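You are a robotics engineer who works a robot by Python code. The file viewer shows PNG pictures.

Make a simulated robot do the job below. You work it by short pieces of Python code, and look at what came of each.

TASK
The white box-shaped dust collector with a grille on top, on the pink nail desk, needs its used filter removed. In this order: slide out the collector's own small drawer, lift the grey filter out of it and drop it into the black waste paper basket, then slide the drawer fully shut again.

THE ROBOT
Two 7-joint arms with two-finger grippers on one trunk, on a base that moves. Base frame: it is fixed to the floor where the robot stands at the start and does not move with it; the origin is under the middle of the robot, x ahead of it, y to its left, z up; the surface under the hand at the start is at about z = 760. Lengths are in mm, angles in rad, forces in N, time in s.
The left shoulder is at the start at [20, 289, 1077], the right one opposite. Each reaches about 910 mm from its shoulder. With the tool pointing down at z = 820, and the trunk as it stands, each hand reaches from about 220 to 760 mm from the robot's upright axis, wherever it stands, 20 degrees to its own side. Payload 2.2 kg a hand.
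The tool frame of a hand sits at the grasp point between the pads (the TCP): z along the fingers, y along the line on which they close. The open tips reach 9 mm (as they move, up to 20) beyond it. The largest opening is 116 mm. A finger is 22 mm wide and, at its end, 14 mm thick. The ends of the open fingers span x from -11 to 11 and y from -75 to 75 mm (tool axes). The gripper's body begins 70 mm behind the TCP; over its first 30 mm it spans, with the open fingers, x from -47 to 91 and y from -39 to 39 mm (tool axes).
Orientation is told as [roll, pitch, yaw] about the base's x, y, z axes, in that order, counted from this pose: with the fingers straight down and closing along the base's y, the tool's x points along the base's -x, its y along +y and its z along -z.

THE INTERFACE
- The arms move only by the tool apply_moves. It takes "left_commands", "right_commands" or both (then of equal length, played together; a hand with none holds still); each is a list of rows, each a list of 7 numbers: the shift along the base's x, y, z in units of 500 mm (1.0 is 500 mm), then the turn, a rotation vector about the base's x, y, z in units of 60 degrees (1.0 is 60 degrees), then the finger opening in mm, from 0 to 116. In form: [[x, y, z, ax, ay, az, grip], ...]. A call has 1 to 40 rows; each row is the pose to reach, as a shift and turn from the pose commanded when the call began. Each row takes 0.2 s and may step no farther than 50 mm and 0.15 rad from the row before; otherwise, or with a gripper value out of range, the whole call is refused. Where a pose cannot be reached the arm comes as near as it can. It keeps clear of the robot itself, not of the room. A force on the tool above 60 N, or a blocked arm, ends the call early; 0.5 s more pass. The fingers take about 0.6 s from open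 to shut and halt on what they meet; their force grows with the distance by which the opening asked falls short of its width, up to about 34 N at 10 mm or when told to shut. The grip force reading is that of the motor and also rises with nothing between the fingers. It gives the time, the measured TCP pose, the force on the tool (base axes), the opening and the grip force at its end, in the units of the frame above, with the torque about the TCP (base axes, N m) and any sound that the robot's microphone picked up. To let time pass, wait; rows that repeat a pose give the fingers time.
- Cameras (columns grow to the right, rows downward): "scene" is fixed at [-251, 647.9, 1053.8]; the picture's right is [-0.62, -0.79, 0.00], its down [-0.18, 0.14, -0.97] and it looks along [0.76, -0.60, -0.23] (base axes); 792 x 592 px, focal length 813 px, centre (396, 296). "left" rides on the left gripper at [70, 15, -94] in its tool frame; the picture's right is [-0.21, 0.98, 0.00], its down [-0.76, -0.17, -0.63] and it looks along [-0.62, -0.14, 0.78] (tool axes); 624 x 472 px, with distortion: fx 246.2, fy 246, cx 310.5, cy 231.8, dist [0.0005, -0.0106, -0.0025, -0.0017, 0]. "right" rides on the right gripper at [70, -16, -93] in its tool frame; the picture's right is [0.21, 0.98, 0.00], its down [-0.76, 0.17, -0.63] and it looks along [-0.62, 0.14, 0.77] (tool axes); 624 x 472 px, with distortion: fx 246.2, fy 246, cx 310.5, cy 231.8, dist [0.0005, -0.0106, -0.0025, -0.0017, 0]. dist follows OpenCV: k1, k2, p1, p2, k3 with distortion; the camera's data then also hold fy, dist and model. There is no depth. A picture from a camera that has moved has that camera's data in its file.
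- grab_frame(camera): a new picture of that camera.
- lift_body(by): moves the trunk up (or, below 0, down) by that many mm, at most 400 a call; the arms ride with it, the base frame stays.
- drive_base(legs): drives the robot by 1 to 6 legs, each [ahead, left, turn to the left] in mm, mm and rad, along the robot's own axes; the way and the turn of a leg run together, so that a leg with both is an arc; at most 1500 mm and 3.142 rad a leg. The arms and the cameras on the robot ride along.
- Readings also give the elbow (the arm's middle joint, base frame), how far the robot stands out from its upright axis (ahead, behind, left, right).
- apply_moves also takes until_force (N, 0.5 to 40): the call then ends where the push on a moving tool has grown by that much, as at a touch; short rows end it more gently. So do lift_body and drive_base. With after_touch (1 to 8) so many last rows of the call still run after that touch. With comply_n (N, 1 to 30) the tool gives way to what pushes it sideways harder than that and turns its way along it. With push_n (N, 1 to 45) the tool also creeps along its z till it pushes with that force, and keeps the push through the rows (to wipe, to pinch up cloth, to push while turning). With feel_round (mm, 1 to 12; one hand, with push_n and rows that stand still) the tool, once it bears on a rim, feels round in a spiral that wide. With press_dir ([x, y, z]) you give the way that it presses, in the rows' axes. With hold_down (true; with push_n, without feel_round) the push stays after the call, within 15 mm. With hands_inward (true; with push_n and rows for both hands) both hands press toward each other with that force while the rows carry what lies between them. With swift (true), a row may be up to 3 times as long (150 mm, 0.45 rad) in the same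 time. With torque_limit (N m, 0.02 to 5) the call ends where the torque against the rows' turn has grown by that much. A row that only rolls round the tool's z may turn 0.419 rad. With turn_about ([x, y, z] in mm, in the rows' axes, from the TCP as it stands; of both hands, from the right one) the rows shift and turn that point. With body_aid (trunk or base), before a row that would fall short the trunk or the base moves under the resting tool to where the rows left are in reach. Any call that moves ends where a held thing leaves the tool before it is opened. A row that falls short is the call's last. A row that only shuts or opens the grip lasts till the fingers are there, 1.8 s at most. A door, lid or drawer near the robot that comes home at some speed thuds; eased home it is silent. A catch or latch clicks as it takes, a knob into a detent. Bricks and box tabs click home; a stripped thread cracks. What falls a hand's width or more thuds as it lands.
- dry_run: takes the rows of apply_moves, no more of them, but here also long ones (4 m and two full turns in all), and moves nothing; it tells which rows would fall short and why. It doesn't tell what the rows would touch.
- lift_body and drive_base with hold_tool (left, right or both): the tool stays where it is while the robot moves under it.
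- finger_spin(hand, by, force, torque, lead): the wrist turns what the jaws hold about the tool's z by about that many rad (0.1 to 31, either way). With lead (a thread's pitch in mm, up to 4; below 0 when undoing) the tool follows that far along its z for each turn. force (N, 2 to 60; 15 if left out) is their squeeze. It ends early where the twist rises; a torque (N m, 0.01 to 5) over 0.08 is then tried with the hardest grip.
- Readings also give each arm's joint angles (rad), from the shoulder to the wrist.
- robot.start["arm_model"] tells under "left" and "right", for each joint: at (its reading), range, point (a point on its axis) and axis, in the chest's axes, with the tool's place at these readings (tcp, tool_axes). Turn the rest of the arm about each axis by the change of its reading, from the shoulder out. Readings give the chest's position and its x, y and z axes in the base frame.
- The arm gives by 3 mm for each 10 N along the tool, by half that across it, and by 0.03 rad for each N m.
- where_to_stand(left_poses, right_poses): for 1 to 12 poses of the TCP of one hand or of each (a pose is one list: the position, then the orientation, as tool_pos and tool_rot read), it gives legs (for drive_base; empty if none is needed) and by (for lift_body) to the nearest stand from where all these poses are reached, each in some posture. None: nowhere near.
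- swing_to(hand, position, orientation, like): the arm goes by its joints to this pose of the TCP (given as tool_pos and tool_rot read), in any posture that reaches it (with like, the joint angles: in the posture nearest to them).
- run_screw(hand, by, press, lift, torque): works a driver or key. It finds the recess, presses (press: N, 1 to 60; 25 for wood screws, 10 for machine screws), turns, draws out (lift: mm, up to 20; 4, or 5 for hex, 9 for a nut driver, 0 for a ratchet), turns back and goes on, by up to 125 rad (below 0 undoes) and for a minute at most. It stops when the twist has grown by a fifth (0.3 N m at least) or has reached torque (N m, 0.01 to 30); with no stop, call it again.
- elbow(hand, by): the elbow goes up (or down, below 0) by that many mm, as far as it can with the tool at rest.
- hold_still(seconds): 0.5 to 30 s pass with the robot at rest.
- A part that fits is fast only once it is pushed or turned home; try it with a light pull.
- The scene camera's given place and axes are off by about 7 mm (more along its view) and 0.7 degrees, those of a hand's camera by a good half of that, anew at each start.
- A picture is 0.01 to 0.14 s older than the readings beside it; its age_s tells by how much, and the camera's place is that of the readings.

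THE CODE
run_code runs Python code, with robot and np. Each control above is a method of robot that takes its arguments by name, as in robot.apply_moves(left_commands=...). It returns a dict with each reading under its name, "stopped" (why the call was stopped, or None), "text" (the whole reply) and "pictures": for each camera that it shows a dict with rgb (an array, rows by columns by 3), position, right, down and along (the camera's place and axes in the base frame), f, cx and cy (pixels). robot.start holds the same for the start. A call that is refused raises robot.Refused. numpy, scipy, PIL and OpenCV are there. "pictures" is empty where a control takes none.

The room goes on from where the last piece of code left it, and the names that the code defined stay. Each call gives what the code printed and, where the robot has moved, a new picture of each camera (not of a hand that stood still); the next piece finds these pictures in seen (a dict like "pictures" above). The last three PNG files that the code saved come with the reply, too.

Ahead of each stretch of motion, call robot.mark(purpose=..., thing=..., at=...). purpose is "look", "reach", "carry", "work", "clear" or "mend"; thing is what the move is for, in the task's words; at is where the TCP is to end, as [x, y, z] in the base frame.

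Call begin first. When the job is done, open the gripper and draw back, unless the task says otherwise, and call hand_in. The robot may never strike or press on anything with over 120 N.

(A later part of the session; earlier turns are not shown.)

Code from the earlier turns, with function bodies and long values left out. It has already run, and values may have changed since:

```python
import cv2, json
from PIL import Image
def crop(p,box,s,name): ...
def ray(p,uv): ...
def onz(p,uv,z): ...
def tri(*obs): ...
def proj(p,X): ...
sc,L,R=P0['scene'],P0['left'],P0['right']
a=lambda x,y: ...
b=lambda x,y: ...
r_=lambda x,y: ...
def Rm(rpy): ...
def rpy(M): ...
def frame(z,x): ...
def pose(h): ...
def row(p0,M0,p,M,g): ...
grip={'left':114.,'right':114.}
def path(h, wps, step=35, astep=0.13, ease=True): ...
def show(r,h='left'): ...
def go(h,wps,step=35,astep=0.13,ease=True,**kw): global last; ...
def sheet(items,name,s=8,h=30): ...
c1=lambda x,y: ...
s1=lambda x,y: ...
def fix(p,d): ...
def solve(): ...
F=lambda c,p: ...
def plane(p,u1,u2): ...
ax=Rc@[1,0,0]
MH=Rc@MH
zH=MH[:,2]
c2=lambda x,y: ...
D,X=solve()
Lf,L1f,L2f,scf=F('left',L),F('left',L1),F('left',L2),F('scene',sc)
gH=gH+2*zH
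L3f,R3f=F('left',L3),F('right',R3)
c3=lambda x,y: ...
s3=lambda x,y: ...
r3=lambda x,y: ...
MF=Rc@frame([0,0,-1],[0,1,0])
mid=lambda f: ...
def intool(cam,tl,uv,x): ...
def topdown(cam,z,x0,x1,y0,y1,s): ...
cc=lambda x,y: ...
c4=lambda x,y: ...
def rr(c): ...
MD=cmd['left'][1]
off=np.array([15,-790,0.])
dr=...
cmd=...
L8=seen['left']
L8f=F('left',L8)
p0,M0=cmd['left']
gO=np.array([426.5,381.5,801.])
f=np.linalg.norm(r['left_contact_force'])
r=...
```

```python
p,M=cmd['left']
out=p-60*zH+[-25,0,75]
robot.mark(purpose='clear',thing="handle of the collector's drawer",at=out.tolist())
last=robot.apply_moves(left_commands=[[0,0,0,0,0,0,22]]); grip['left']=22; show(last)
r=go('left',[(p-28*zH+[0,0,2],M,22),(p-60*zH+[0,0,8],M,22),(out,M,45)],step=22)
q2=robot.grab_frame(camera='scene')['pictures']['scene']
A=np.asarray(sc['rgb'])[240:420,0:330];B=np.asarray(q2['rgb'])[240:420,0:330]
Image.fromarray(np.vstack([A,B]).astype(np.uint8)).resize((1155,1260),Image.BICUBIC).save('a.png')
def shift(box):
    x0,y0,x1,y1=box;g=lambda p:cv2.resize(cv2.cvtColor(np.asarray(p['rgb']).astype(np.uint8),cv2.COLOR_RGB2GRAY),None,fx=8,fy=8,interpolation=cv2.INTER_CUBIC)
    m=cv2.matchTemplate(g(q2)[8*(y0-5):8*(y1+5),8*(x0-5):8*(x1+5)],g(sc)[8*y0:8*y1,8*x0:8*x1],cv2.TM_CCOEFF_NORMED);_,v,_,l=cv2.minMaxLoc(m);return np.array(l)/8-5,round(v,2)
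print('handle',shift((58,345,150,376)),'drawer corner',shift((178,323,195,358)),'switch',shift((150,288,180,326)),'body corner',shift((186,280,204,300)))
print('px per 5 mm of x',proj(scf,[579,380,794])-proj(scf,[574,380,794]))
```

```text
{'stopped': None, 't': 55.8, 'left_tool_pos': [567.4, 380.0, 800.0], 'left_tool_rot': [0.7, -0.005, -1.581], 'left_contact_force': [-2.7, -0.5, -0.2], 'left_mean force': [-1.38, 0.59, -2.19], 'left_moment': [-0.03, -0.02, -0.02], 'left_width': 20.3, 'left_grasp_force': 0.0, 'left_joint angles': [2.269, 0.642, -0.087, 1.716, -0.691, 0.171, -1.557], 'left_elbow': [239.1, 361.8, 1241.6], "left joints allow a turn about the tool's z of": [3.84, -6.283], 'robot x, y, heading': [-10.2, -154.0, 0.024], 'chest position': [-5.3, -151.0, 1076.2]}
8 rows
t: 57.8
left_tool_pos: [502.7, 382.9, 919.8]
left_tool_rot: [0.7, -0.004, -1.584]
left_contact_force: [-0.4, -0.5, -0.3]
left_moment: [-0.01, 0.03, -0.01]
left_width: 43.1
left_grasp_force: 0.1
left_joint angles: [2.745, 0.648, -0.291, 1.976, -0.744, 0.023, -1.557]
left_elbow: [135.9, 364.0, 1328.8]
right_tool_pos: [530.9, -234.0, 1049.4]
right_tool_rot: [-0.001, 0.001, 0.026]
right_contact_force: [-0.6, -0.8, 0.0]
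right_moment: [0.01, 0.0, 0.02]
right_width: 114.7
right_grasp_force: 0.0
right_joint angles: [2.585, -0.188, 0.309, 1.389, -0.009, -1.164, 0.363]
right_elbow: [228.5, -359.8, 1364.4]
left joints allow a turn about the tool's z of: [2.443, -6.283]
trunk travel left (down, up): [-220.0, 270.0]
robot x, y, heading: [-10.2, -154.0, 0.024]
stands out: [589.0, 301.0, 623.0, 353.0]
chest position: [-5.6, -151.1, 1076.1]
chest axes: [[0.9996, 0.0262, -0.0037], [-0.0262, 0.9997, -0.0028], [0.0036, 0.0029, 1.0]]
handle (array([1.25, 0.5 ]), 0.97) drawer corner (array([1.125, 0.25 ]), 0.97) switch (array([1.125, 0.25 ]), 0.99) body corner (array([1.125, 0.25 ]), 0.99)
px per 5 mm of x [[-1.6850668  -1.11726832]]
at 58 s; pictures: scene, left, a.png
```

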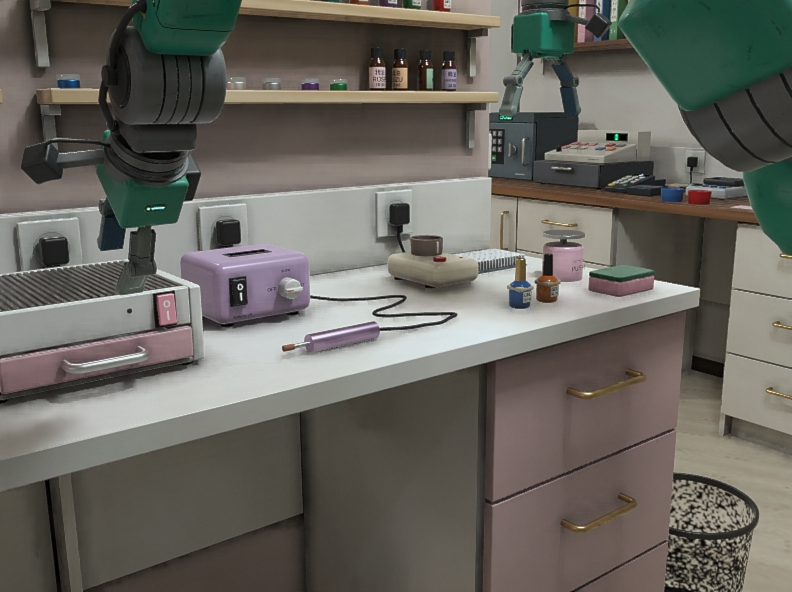

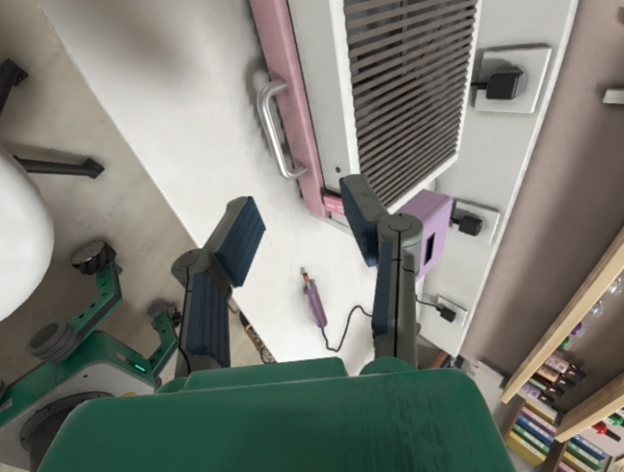

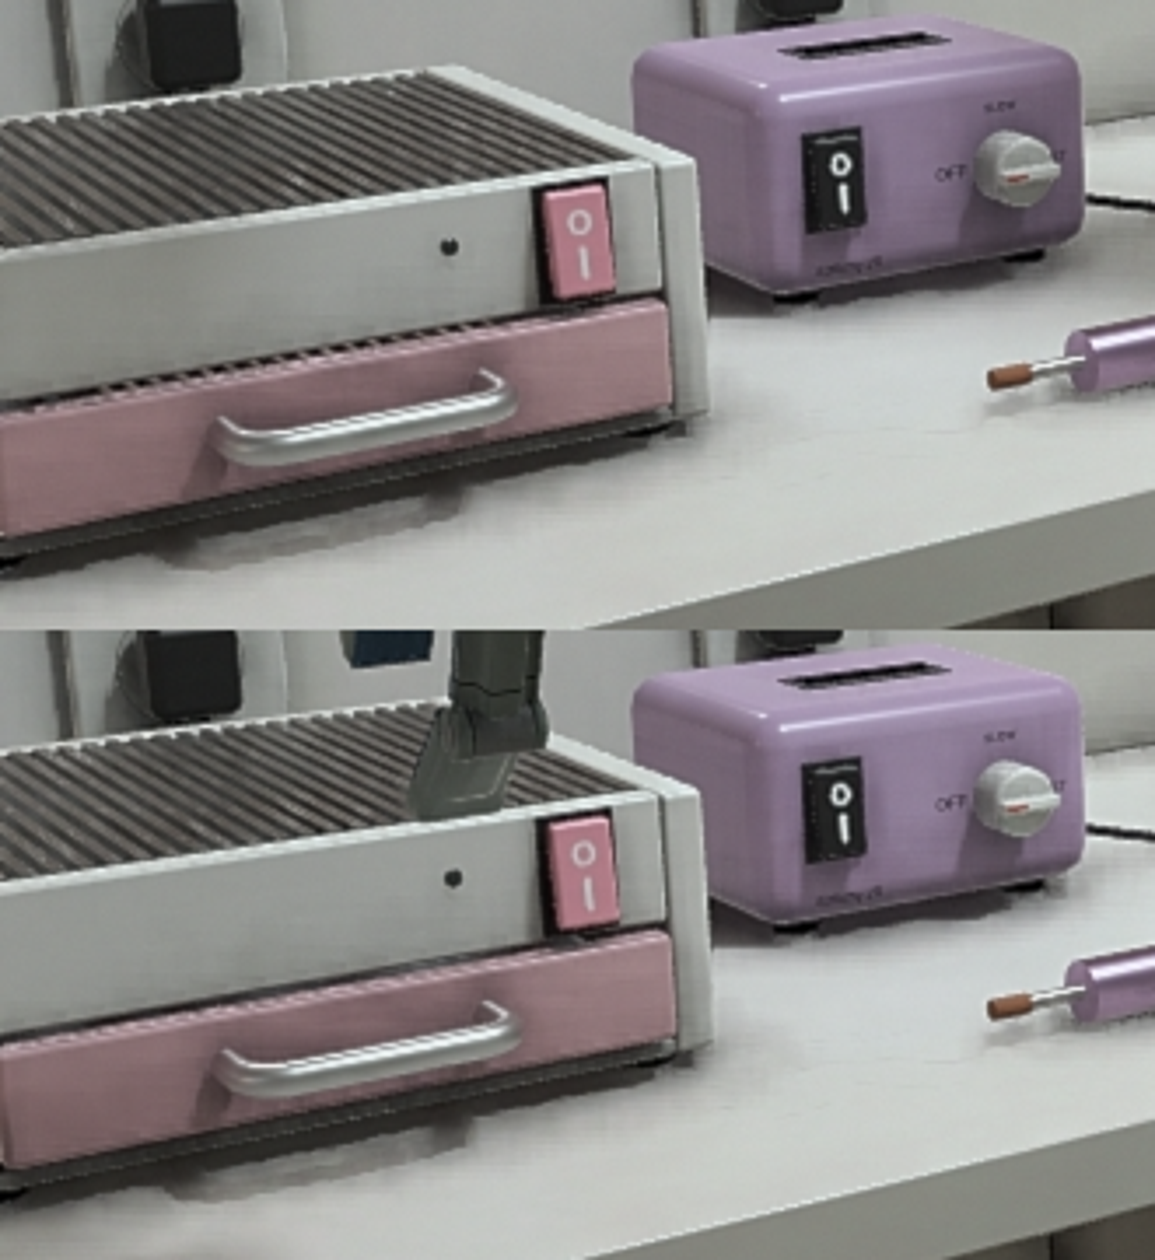

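Request:
hand_in()

```text
Handed in.
```

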